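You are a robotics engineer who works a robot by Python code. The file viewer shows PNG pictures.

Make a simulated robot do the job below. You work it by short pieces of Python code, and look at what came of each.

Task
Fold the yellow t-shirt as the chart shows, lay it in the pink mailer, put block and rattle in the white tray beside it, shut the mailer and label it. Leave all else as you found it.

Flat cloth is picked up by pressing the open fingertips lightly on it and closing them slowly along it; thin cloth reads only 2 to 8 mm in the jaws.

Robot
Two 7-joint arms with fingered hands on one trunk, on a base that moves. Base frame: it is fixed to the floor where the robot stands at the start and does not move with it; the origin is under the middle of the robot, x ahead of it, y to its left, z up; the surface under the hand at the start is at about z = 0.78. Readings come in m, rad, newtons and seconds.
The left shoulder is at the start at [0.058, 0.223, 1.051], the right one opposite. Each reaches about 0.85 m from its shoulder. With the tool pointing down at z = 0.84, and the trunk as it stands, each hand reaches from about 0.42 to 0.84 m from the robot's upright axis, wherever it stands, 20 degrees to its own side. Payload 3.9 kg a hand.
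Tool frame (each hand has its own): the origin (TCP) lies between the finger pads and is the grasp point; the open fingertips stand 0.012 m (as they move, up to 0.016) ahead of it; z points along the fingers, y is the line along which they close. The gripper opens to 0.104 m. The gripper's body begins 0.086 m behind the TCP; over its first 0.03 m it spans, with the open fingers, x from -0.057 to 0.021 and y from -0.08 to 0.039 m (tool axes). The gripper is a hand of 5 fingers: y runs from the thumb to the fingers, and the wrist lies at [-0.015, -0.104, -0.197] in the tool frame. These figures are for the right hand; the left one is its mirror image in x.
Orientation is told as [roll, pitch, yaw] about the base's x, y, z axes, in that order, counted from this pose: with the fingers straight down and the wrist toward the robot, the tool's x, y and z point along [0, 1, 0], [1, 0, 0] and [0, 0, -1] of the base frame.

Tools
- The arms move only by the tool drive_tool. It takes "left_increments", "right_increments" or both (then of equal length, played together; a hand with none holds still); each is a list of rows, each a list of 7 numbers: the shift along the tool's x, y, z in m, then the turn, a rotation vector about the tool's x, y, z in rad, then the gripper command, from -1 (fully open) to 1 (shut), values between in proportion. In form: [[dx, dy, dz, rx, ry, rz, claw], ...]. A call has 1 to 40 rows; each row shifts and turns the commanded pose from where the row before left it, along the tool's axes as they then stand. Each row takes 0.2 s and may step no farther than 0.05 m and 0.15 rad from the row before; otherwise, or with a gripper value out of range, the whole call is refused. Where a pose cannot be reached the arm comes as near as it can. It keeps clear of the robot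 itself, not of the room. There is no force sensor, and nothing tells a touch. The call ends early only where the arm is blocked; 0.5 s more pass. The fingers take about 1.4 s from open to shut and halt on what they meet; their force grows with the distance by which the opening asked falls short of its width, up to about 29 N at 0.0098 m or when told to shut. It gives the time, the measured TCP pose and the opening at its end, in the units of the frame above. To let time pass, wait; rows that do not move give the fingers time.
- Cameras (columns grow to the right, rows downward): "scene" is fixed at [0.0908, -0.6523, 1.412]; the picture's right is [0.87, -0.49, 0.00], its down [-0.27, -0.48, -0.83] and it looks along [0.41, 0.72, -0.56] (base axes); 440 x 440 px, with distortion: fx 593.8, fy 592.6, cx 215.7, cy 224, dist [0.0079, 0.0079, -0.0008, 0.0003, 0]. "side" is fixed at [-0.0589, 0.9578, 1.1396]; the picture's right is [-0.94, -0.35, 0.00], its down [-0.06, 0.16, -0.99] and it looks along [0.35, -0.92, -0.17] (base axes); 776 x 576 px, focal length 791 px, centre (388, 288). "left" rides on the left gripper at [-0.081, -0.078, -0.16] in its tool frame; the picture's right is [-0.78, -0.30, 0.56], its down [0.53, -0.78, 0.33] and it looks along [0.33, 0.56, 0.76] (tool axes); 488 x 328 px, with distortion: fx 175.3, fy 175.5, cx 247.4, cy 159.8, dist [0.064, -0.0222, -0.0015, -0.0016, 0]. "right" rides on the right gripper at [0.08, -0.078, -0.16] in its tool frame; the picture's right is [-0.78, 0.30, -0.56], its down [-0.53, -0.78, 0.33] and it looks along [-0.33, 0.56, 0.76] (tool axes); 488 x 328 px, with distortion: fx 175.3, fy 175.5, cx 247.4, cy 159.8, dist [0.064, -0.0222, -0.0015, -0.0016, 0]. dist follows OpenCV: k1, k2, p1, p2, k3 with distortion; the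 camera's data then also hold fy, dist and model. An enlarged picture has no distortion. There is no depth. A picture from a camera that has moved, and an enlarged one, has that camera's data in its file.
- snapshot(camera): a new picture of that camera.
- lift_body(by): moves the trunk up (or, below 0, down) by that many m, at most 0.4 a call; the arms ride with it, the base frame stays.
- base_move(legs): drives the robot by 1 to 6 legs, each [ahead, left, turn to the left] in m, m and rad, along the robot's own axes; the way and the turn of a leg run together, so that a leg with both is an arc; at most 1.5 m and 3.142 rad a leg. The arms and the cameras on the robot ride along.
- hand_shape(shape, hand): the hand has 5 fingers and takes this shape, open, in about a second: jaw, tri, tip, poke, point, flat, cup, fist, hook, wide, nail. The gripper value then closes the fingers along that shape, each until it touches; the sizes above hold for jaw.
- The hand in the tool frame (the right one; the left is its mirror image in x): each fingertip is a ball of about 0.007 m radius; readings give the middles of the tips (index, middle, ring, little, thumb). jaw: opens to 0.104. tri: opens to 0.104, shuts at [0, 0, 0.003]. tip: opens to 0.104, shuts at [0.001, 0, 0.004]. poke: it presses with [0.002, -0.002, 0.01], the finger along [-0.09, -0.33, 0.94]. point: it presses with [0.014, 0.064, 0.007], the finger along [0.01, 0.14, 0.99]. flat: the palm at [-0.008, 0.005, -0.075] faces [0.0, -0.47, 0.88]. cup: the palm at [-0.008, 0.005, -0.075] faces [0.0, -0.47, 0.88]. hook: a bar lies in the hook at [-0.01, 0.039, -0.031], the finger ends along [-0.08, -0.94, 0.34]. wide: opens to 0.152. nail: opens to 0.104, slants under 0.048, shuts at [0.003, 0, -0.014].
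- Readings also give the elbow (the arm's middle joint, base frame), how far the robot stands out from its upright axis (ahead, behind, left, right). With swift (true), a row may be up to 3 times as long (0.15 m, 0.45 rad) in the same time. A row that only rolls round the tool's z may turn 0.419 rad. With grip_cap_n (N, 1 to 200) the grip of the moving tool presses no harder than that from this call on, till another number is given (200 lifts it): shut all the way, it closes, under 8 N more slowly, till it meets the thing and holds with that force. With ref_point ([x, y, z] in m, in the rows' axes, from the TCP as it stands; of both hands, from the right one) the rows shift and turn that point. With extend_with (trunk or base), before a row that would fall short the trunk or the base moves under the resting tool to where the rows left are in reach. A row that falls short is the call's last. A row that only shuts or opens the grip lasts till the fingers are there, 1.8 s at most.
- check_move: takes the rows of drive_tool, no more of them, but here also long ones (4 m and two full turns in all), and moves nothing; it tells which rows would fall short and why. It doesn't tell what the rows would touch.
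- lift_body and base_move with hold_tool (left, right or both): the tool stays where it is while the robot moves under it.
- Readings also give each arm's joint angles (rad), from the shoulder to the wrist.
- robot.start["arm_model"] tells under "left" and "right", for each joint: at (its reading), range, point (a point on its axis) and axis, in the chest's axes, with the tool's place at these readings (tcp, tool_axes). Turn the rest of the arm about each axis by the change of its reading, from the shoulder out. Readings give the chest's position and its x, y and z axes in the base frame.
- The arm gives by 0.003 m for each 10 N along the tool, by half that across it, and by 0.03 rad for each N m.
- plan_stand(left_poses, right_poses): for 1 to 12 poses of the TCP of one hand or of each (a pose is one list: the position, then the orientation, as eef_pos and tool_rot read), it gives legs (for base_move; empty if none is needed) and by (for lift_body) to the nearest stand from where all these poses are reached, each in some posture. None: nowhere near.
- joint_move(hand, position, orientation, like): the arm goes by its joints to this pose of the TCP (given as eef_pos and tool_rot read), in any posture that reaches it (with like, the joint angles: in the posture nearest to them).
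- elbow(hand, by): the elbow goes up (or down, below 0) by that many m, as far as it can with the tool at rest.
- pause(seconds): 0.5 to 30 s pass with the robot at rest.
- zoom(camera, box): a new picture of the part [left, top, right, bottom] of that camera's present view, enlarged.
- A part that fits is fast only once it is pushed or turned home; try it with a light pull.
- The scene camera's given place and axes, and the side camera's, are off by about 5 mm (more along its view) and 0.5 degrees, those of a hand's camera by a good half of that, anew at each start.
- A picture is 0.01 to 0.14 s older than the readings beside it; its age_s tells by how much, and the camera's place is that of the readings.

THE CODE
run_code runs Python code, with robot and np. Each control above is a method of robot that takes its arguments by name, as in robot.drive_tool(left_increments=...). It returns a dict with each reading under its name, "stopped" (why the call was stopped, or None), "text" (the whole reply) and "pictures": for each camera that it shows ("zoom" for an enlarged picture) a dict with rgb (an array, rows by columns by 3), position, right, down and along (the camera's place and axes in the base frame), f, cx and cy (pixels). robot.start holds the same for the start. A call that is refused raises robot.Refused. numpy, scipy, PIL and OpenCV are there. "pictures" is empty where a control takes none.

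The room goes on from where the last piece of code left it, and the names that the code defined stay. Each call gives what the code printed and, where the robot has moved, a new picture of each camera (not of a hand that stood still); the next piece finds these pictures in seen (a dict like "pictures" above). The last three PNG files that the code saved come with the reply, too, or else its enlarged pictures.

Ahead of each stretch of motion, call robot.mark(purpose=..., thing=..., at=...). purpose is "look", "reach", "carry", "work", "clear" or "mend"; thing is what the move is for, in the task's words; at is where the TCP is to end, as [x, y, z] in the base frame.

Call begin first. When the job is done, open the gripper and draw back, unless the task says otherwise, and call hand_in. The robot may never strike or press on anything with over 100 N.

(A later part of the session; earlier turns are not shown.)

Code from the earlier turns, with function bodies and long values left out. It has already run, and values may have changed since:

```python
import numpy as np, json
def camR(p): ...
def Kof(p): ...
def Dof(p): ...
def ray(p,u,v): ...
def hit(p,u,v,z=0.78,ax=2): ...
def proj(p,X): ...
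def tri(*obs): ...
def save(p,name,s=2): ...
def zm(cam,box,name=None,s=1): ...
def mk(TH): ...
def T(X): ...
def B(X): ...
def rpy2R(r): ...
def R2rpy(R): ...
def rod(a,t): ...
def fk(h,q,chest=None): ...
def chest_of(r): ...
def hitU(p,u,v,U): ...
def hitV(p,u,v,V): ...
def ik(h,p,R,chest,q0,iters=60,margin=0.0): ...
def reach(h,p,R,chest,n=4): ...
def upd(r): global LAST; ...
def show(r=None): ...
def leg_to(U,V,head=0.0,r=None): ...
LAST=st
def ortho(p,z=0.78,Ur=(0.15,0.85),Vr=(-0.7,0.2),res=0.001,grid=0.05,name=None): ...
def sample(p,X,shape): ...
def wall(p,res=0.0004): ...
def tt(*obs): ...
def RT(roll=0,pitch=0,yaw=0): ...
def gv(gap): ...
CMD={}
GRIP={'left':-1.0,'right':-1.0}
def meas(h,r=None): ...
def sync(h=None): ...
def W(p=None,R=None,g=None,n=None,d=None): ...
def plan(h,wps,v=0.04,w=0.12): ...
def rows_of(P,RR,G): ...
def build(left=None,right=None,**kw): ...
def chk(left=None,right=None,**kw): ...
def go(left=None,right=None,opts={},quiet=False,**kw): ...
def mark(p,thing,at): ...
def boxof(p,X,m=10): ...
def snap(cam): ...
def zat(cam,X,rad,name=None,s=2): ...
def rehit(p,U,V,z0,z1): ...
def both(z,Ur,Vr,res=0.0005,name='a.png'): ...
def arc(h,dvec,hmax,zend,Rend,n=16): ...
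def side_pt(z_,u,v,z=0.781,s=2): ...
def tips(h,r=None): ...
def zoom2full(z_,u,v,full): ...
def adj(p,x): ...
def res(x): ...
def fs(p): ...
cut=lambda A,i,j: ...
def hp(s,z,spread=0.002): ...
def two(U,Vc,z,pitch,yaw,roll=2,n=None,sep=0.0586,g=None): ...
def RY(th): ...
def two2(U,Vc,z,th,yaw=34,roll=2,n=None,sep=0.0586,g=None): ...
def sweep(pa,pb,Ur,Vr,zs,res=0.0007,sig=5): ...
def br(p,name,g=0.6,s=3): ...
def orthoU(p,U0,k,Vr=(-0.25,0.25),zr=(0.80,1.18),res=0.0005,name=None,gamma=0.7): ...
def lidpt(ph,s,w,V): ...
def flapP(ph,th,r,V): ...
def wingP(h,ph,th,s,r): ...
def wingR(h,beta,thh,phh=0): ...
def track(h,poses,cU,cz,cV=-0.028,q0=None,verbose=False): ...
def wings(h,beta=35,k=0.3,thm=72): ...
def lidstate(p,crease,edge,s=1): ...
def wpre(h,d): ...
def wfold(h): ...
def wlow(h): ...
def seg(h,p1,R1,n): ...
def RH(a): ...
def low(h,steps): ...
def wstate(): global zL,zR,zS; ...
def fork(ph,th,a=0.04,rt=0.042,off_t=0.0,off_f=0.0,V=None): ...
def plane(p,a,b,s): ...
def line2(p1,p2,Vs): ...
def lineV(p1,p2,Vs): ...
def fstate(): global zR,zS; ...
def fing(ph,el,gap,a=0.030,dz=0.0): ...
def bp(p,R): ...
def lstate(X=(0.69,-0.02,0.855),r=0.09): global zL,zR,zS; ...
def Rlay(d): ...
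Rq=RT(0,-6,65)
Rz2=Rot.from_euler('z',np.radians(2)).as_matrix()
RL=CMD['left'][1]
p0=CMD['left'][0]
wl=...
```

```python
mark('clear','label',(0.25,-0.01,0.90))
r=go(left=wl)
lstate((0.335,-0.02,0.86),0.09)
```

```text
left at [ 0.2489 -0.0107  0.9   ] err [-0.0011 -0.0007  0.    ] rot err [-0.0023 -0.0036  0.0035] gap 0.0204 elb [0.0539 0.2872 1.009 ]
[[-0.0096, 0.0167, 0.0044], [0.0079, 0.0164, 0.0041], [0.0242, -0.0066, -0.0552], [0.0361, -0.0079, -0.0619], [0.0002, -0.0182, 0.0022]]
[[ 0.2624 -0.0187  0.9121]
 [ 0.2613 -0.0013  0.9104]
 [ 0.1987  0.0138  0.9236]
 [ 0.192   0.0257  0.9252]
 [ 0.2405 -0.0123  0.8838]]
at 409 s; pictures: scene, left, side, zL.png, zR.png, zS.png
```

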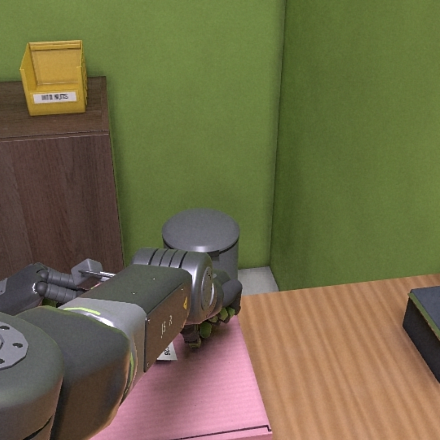

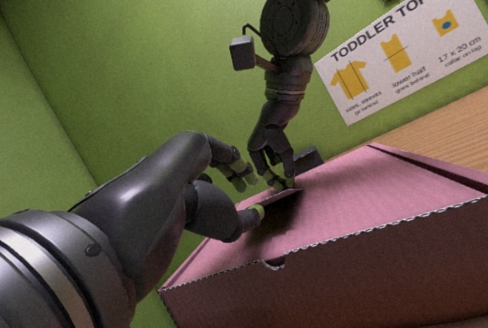

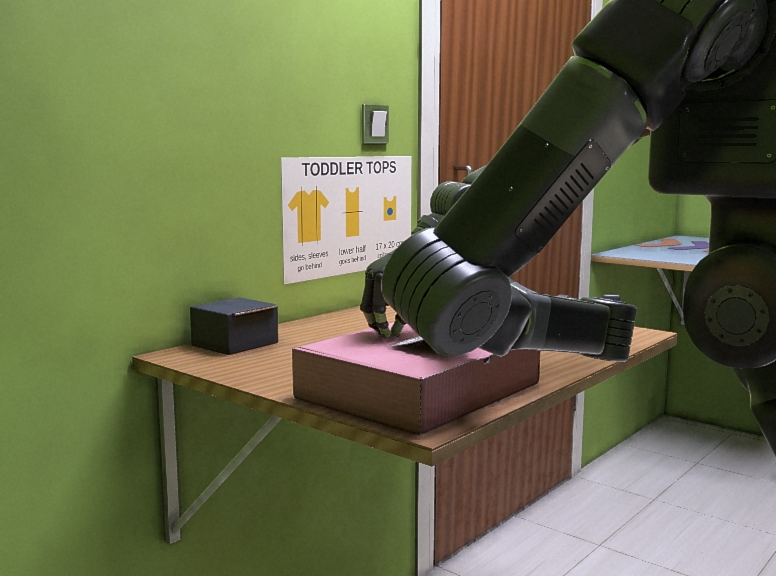

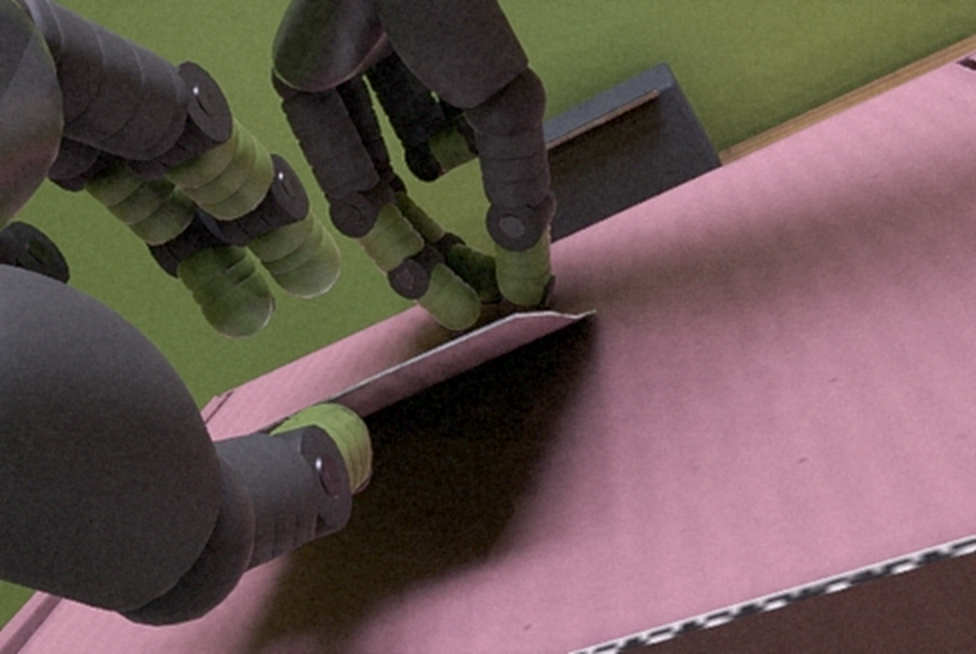

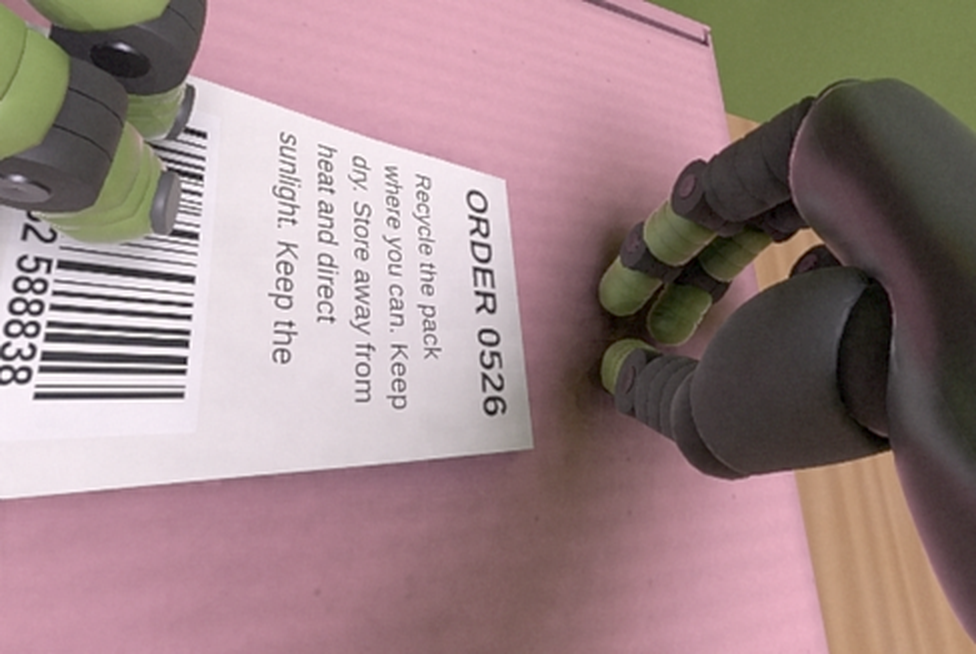

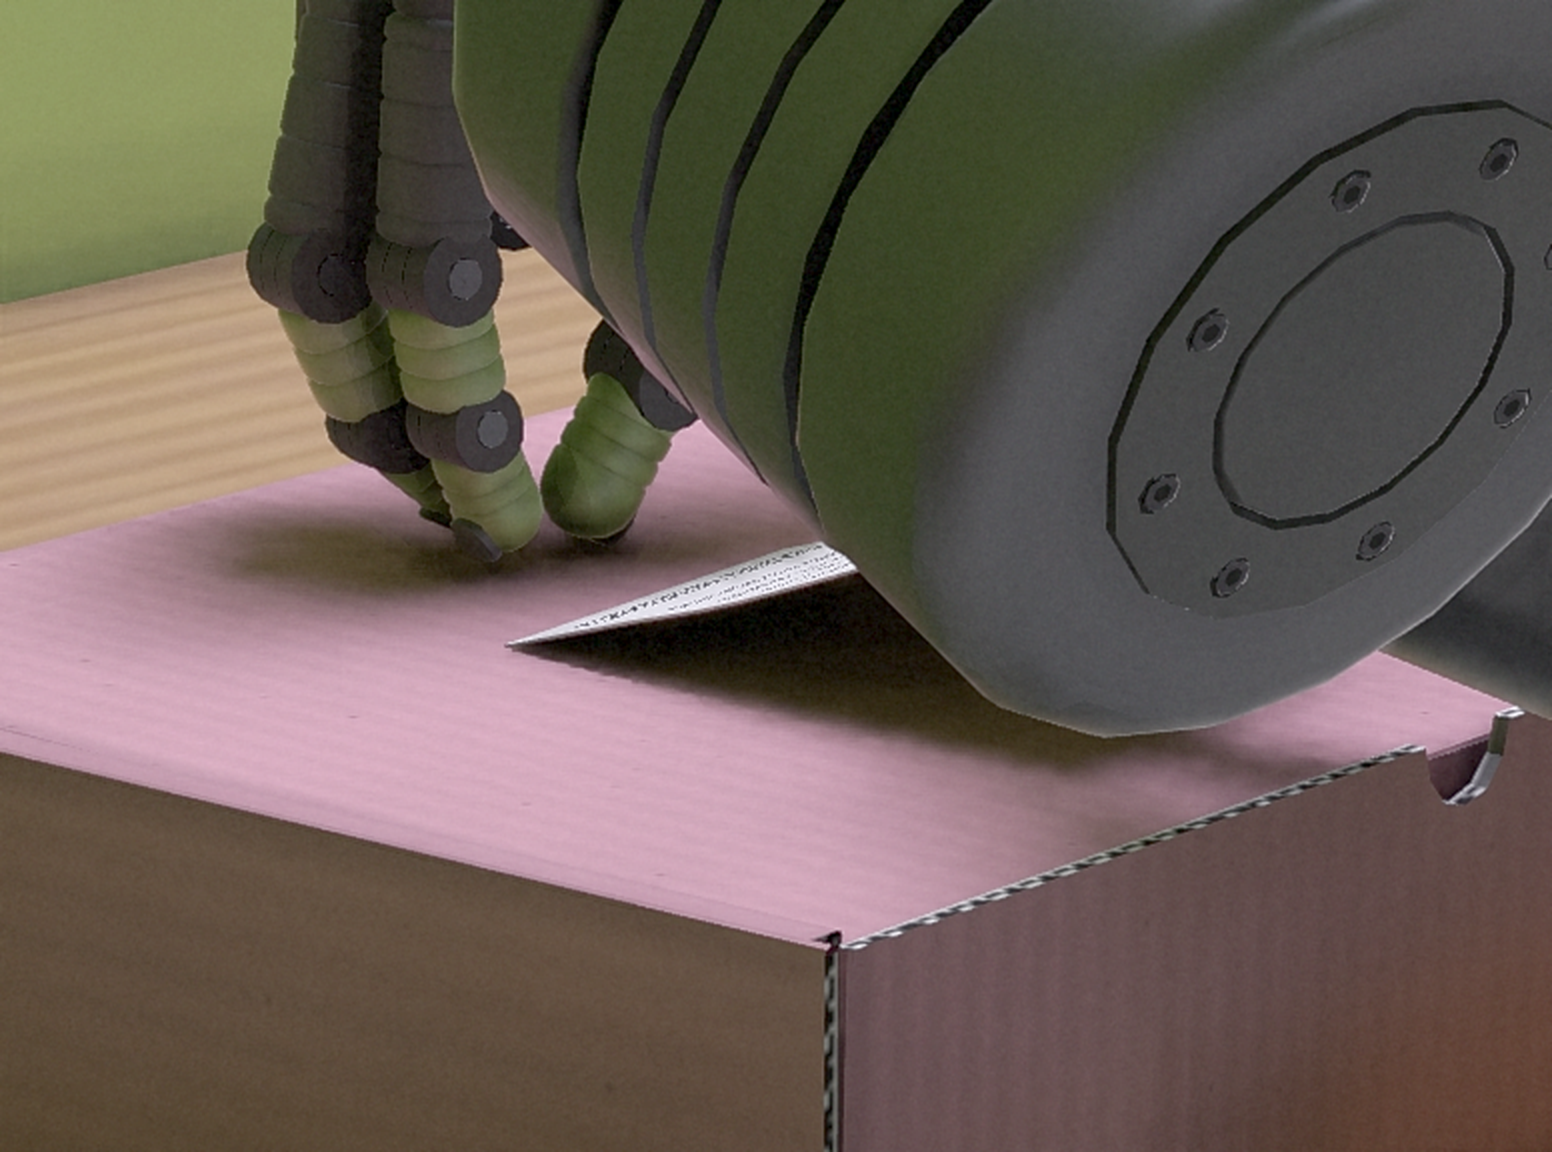

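```python
show();print(tips('right'))
pR=snap('right');pL=snap('left');pS=snap('scene');pD=snap('side')
br(pR,'a.png',0.7,3)
z1=zat('left',(0.255,-0.015,0.888),0.035);br(z1,'b.png',0.6,2)
z2=zat('right',(0.27,-0.02,0.88),0.09);br(z2,'c.png',0.7,2)
```

```text
left T [ 0.2489 -0.0107  0.9   ] rot [-0.159 -0.962 -0.176] gap 0.0204 elb [0.0539 0.2872 1.009 ] q [0.553, 0.529, -1.806, 1.962, -1.143, -1.74, 1.878]
right T [ 0.3814 -0.0179  0.8679] rot [ 0.    -0.108  0.789] gap 0.0041 elb [ 0.2141 -0.3821  1.18  ] q [1.339, 0.29, -1.897, 1.375, 1.361, -0.393, 0.063]
base T [-0.1065 -0.0869] 0.20484340652584654 chest [-0.1354 -0.0835  1.2602] trunk [-0.374, 0.017] t 409.2
[[ 0.3775 -0.0048  0.8646]
 [ 0.3935 -0.013   0.8643]
 [ 0.3985 -0.0402  0.9223]
 [ 0.4078 -0.0469  0.9284]
 [ 0.3772 -0.0265  0.8637]]
at 409 s; pictures: a.png, b.png, c.png
```

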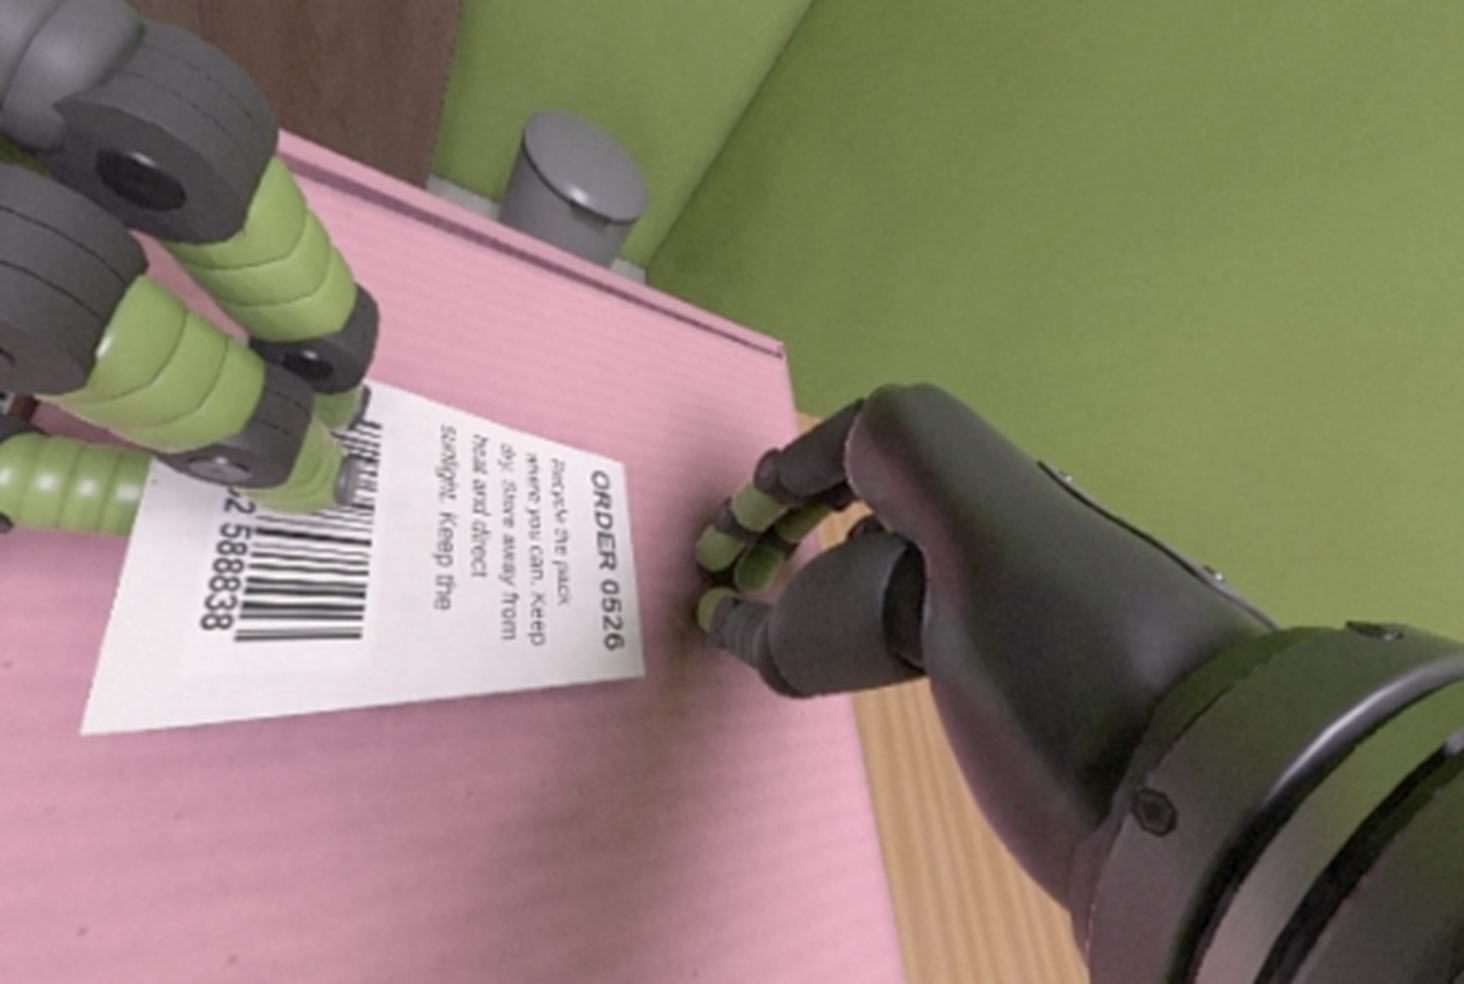

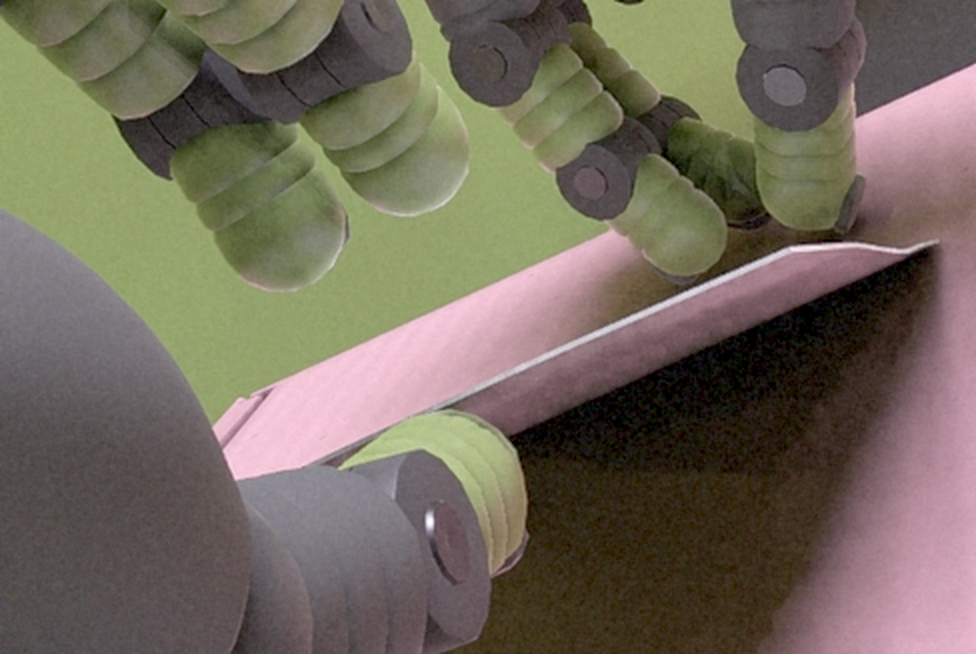

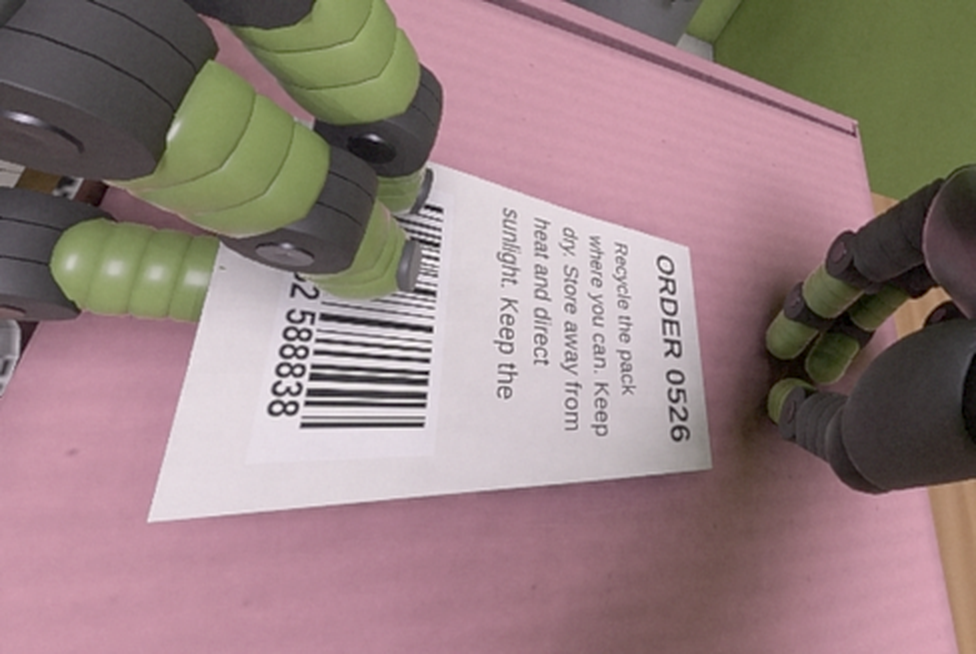

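```python
# label corners
print('far-left',T(hit(z2,689/2,247/2,0.855)),'far-right',T(hit(z2,711/2,468/2,0.855)))
print('far-right tri',tt((z2,711/2,468/2),(z1,935/2,242/2)))
print('near-right tri',tt((z2,148/2,521/2),(z1,792/2,249/2)))
print('mailer back-left',T(hit(z2,858/2,120/2,0.858)))
zs=zat('side',(0.33,-0.02,0.83),0.17);br(zs,'c.png',0.65,2)
zc=zat('scene',(0.40,-0.10,0.85),0.13);br(zc,'b.png',0.8,2)
br(pL,'a.png',0.6,3)
```

```text
far-left [0.3459 0.0297 0.855 ] far-right [ 0.3518 -0.0474  0.855 ]
far-right tri (array([ 0.3539, -0.0439,  0.8499]), [0.0028, 0.0028])
near-right tri (array([ 0.2408, -0.0538,  0.8877]), [0.0025, 0.0025])
mailer back-left [0.4448 0.1279 0.858 ]
at 409 s; pictures: c.png, b.png, a.png
```

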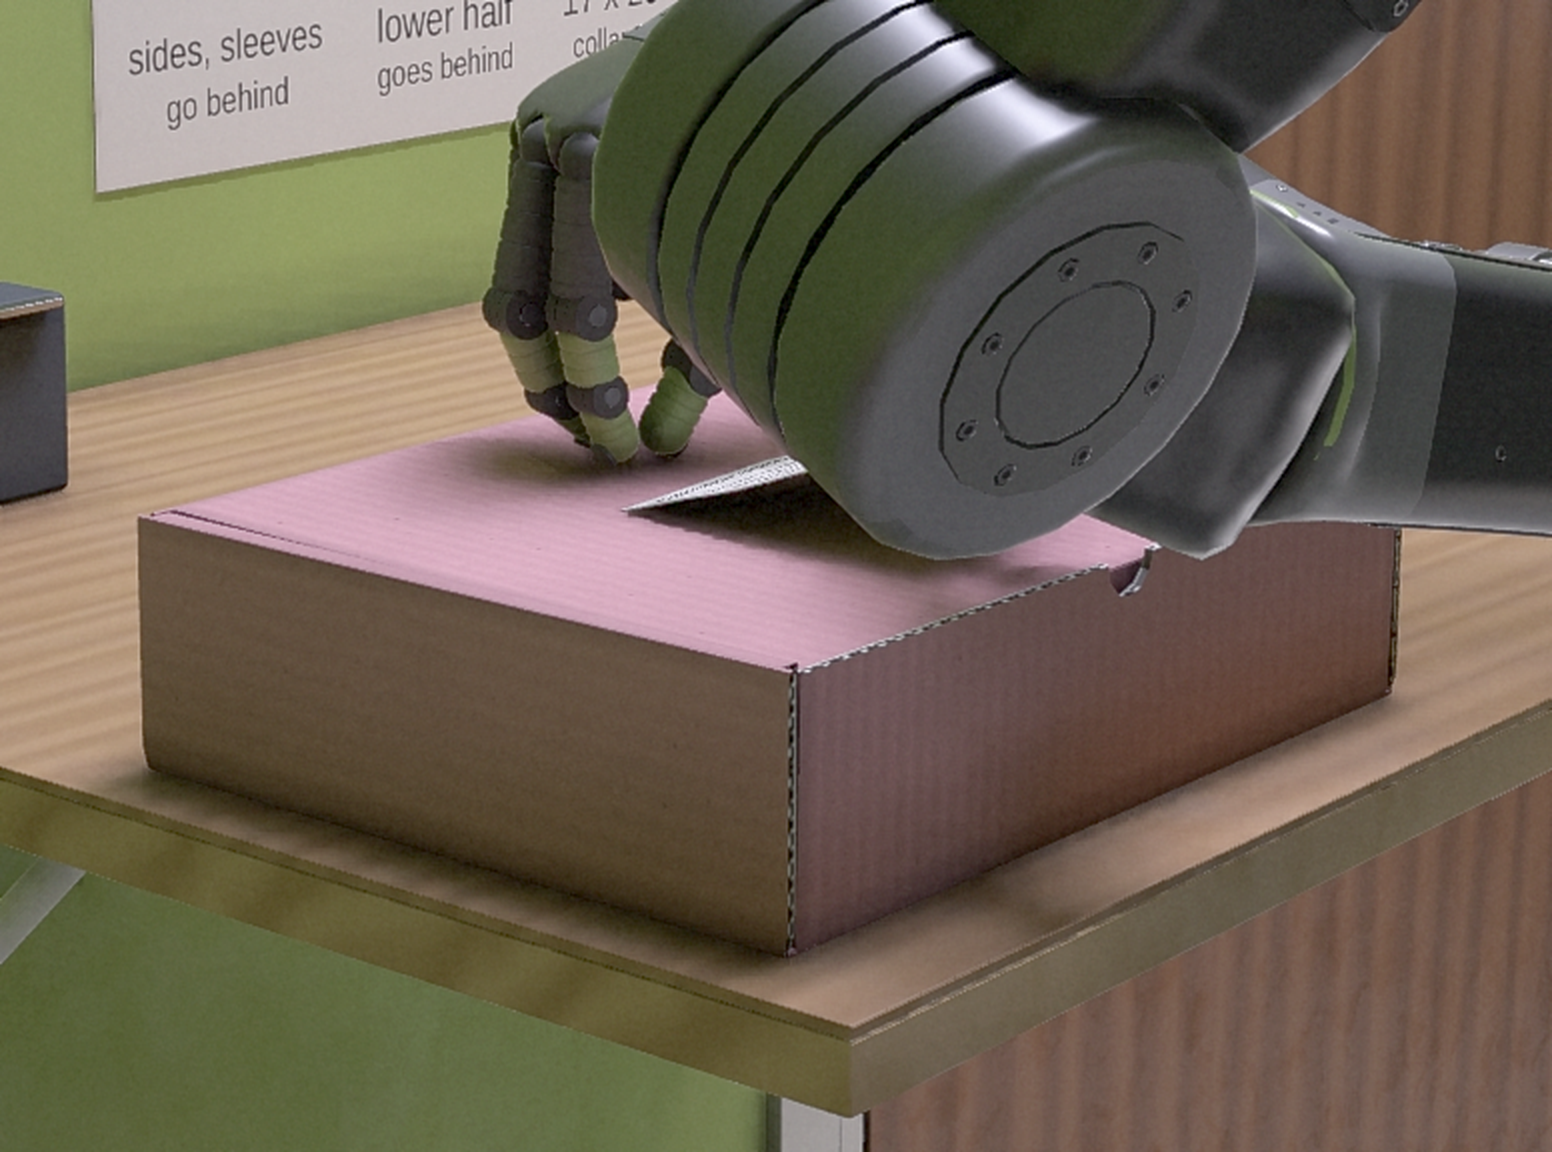

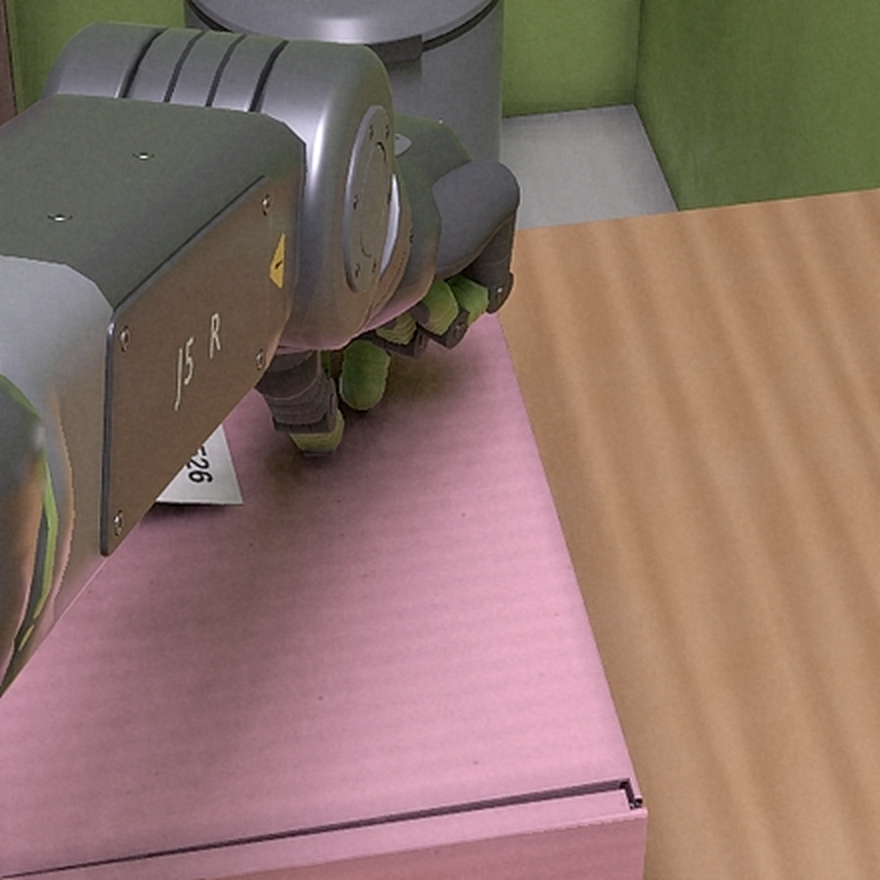

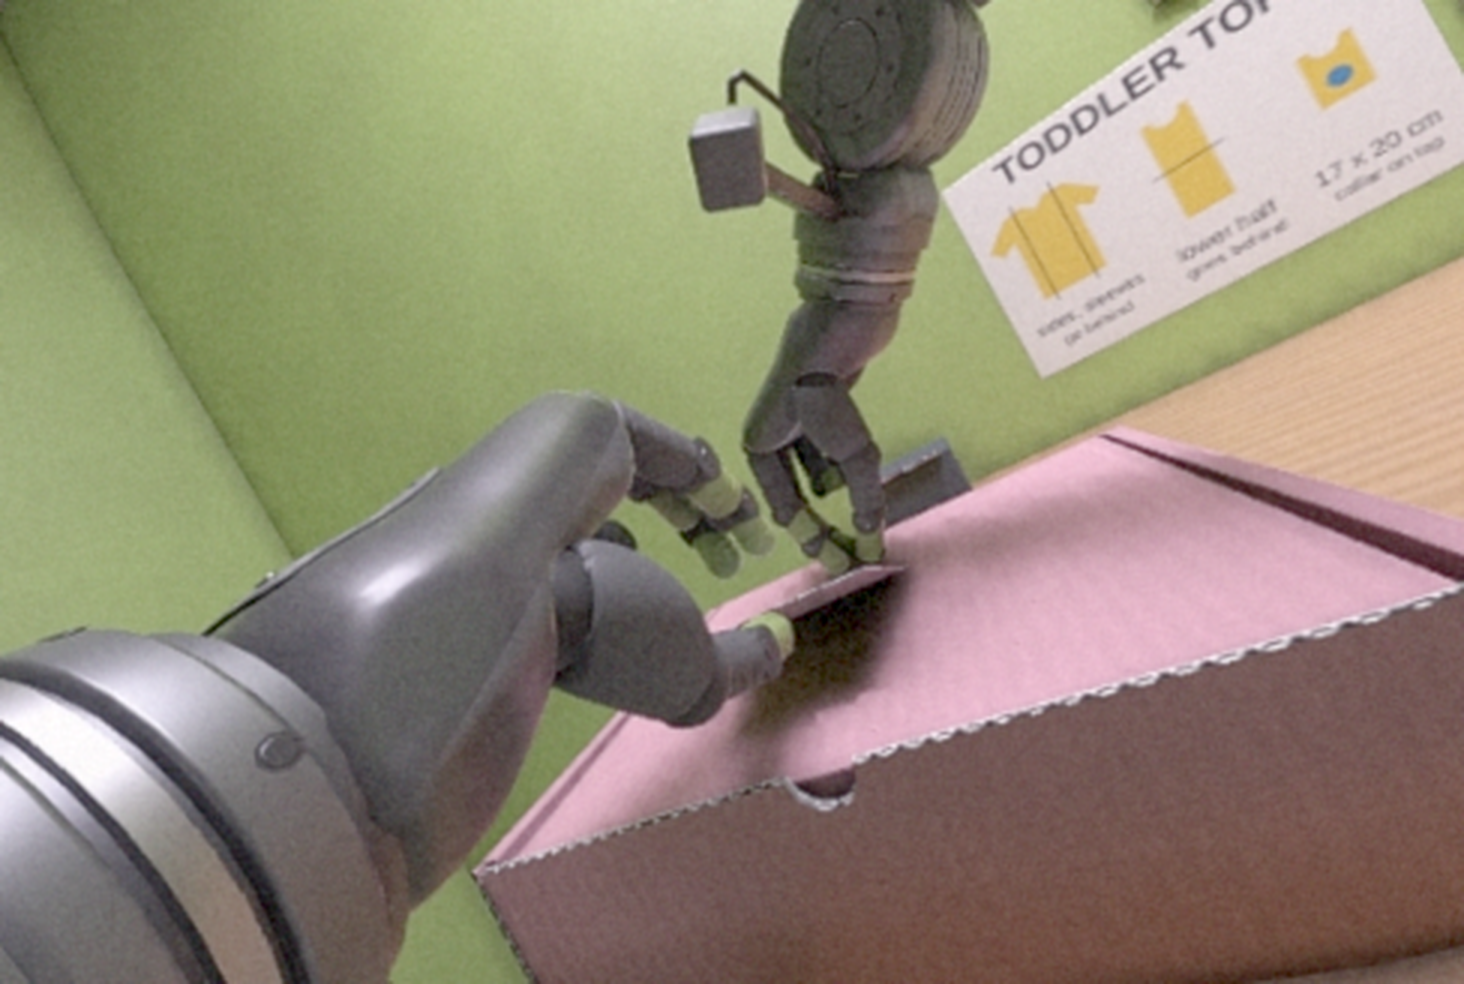

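```python
Rq2=RT(0,-6,78)
wr=[W((0.378,-0.018,0.882),Rq,None,n=2),W((0.338,-0.010,0.882),Rq2,None,n=4),W((0.333,-0.009,0.8635),Rq2,None,n=4)]
pl=chk(right=wr);print(pl['right'][0])
for R_,p_ in ((Rq2,np.array((0.333,-0.009,0.867))),):
    print('cam',p_+R_@np.array([0.08,-0.078,-0.16]),'tips',p_+np.array(LAST['right_fingertips'])@R_.T)
pl_,Rl_=meas('left');print('left knuckle',pl_+Rl_@np.array([-0.024,0.04,-0.09]),pl_+Rl_@np.array([-0.02,0.055,-0.045]))
```

```text
right_increments 10 max 0.0131 0.057
every row is in reach
right fingertips at the last pose, as now bent (base frame): [[0.308, -0.107, 0.861], [0.323, -0.118, 0.861], [0.325, -0.145, 0.918], [0.334, -0.153, 0.925], [0.305, -0.129, 0.86]]
[[ 0.383  -0.02    0.863 ]
 [ 0.3814 -0.0192  0.8757]
 [ 0.378  -0.018   0.882 ]
 [ 0.3701 -0.0161  0.882 ]
 [ 0.3572 -0.0136  0.882 ]
 [ 0.3448 -0.0113  0.882 ]
 [ 0.338  -0.01    0.882 ]
 [ 0.336  -0.0096  0.8804]
 [ 0.3344 -0.0093  0.8762]
 [ 0.3334 -0.0091  0.8703]
 [ 0.333  -0.009   0.8635]]
cam [ 0.2351 -0.0846  1.018 ] tips [[ 0.3262  0.0029  0.8636]
 [ 0.3437 -0.0015  0.8634]
 [ 0.3548 -0.0268  0.9215]
 [ 0.3653 -0.0312  0.9276]
 [ 0.3308 -0.0184  0.8629]]
left knuckle [ 0.1982 -0.029   0.9858] [ 0.2436 -0.0244  0.9723]
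at 409 s; pictures: scene, side
```

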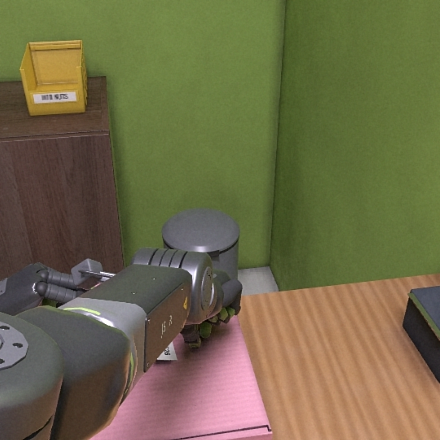

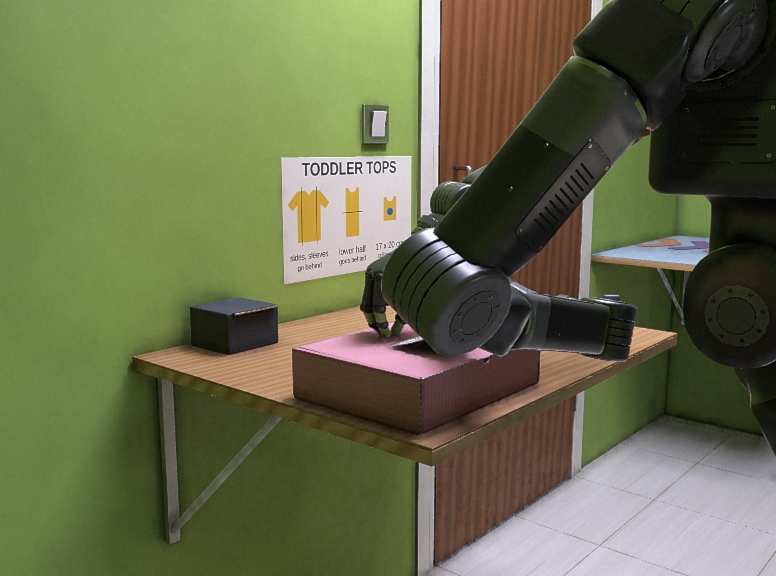

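```python
mark('mend','label',(0.333,-0.009,0.8635))
pL0=CMD['left'][0];RL=CMD['left'][1]
r=go(right=wr+[W(None,None,None,n=4)],left=[W(None,None,None,n=10),W(None,None,gv(0.04),n=4)])
print(tips('right'))
lstate((0.29,-0.015,0.865),0.085)
```

```text
left at [ 0.2492 -0.0109  0.8999] err [-0.0008 -0.0009 -0.0001] rot err [-0.0023 -0.0036  0.0035] gap 0.0389 elb [0.0539 0.2872 1.009 ]
right at [ 0.333  -0.009   0.8675] err [ 0.    -0.     0.004] rot err [-0.0027 -0.0045  0.0027] gap 0.0041 elb [ 0.2126 -0.3869  1.181 ]
[[ 0.3272  0.0017  0.865 ]
 [ 0.3437 -0.0015  0.8639]
 [ 0.3546 -0.0266  0.9221]
 [ 0.3651 -0.031   0.9283]
 [ 0.3309 -0.0184  0.8634]]
[[-0.0096, 0.0264, 0.004], [0.0078, 0.0266, 0.0041], [0.0242, -0.0066, -0.0552], [0.0361, -0.0079, -0.0619], [-0.0004, -0.0278, 0.0031]]
[[ 0.2678 -0.018   0.9202]
 [ 0.2673 -0.0007  0.9187]
 [ 0.199   0.0136  0.9235]
 [ 0.1923  0.0254  0.9251]
 [ 0.2361 -0.0141  0.8754]]
at 413 s; pictures: scene, right, left, side, zL.png, zR.png, zS.png
```

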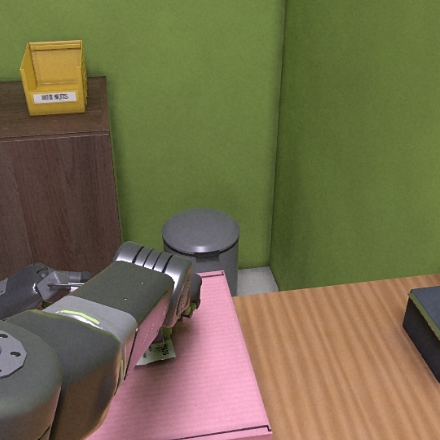

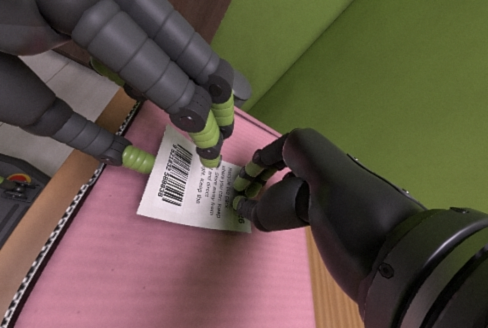

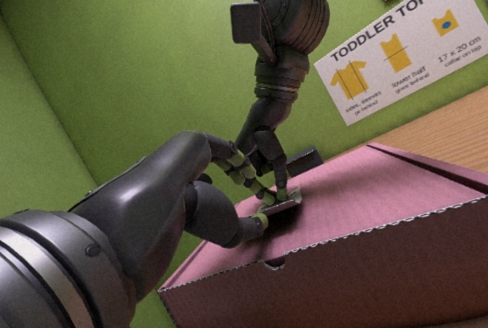

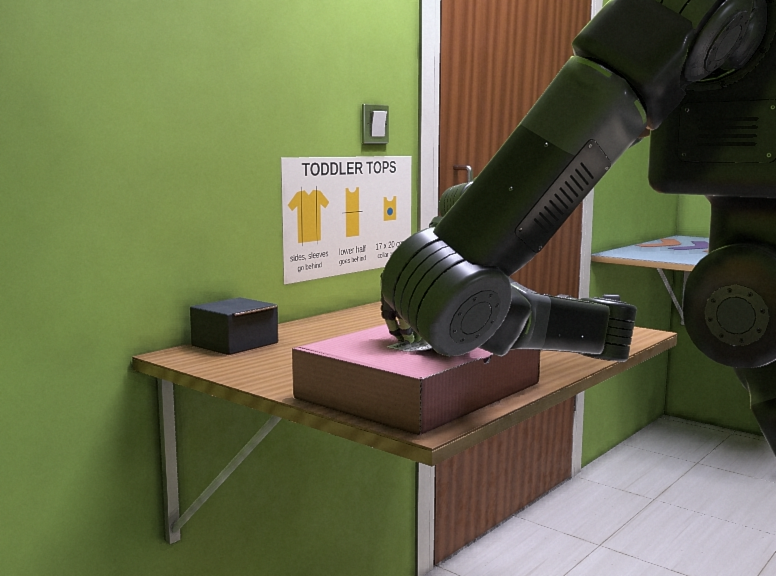

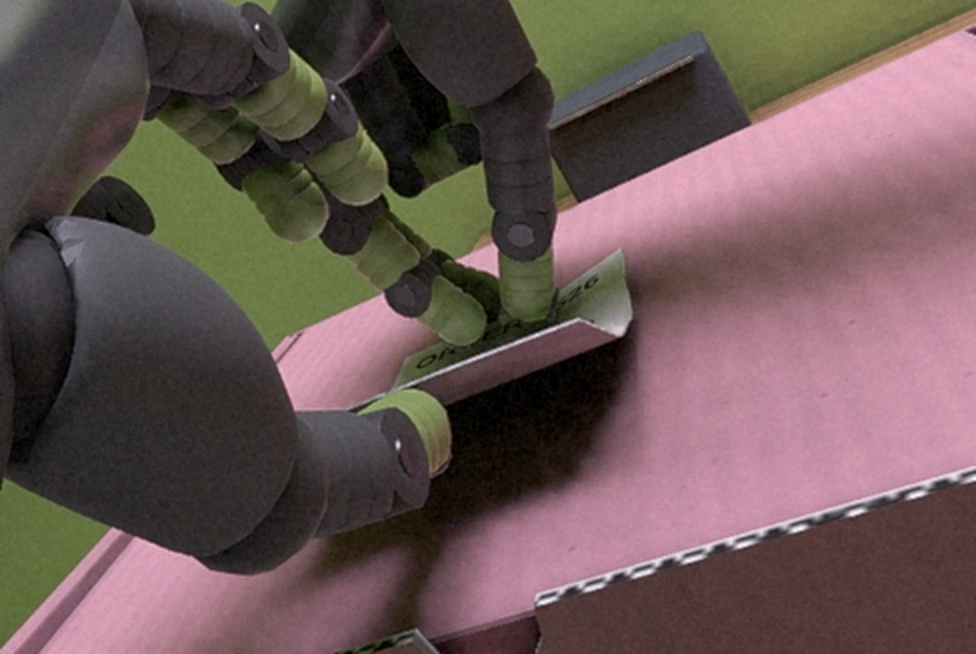

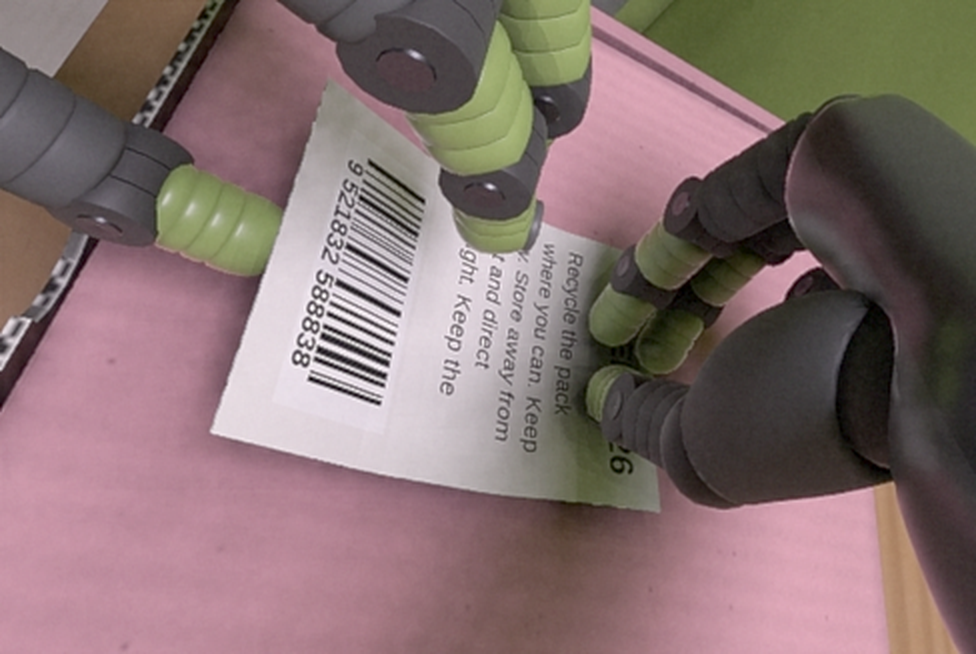

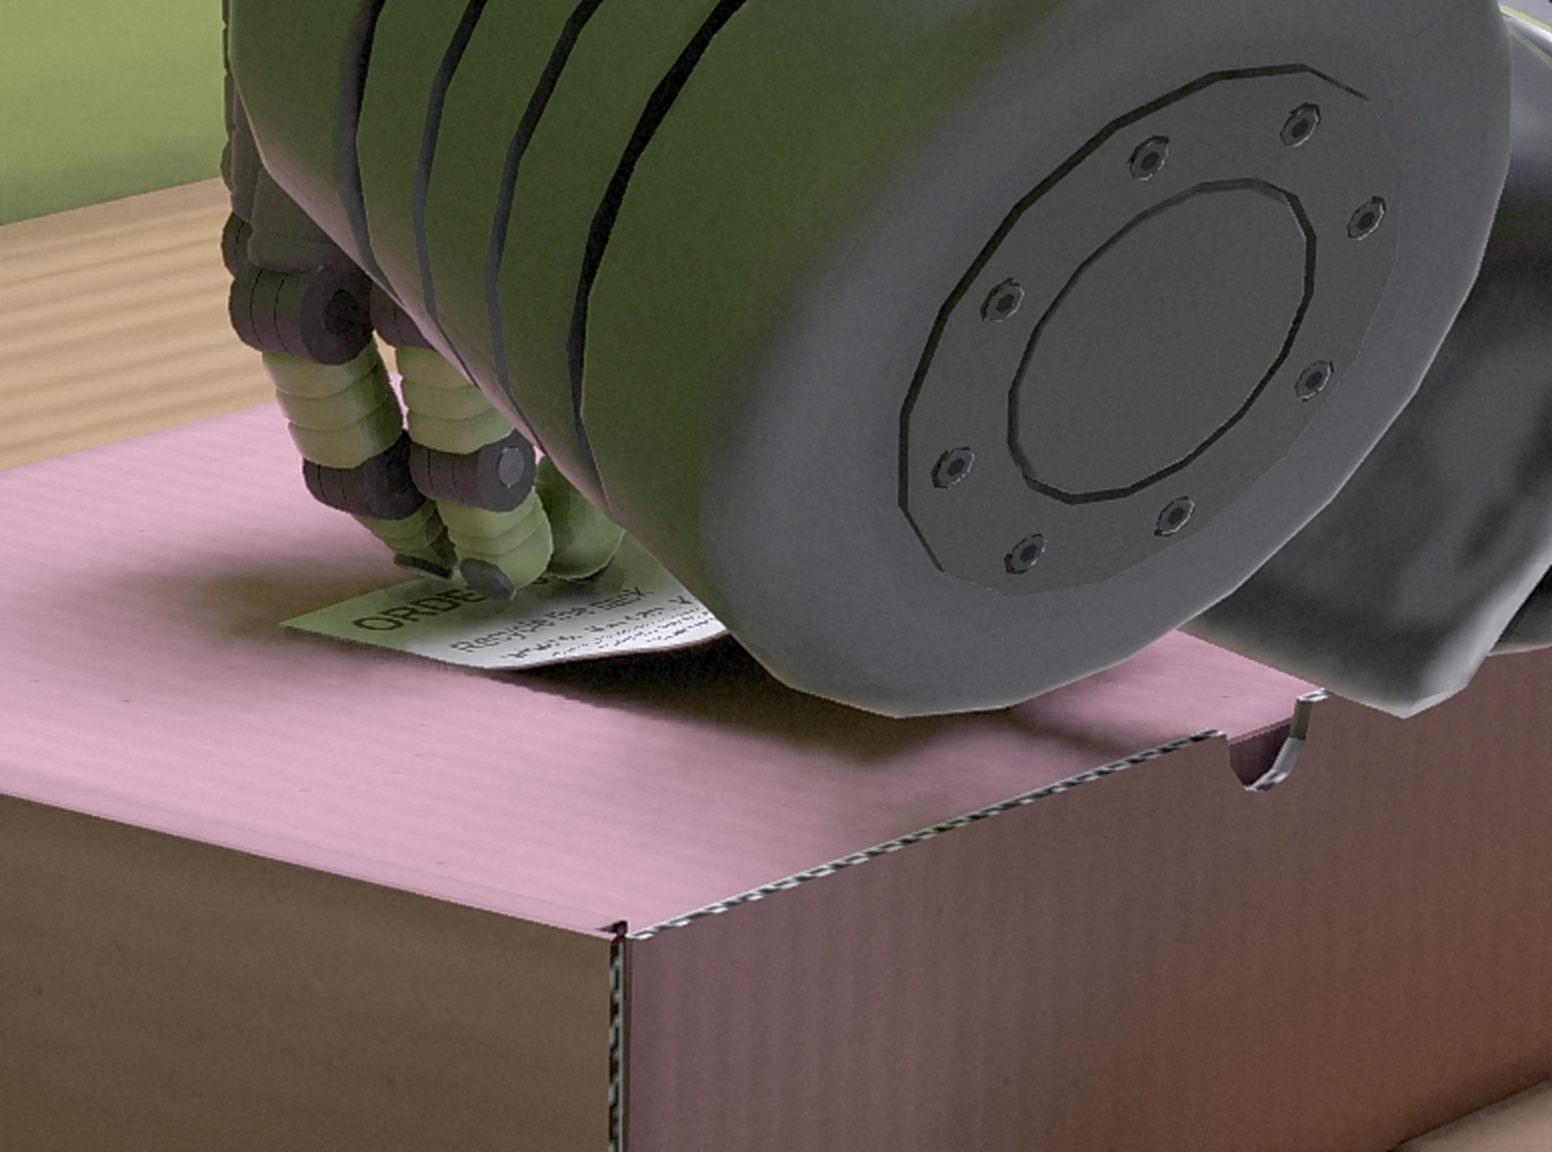

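```python
mark('clear','label',(0.232,-0.01,0.90))
r=go(left=[W((0.232,-0.01,0.90),RL,None,n=4)])
print(tips('right'))
lstate((0.29,-0.015,0.865),0.085)
```

```text
left at [ 0.231  -0.0105  0.9003] err [-0.001  -0.0005  0.0003] rot err [-0.0023 -0.0036  0.0035] gap 0.04 elb [0.0323 0.2911 1.    ]
[[ 0.327   0.0018  0.8647]
 [ 0.3435 -0.0014  0.8636]
 [ 0.3544 -0.0265  0.9218]
 [ 0.3649 -0.0309  0.928 ]
 [ 0.3306 -0.0183  0.8631]]
[[-0.0096, 0.0264, 0.004], [0.0078, 0.0266, 0.0041], [0.0242, -0.0066, -0.0552], [0.0361, -0.0079, -0.0619], [-0.0004, -0.0278, 0.0031]]
[[ 0.2496 -0.0176  0.9206]
 [ 0.2491 -0.0002  0.9191]
 [ 0.1808  0.014   0.9239]
 [ 0.1741  0.0259  0.9255]
 [ 0.2179 -0.0136  0.8758]]
at 414 s; pictures: scene, left, side, zL.png, zR.png, zS.png
```

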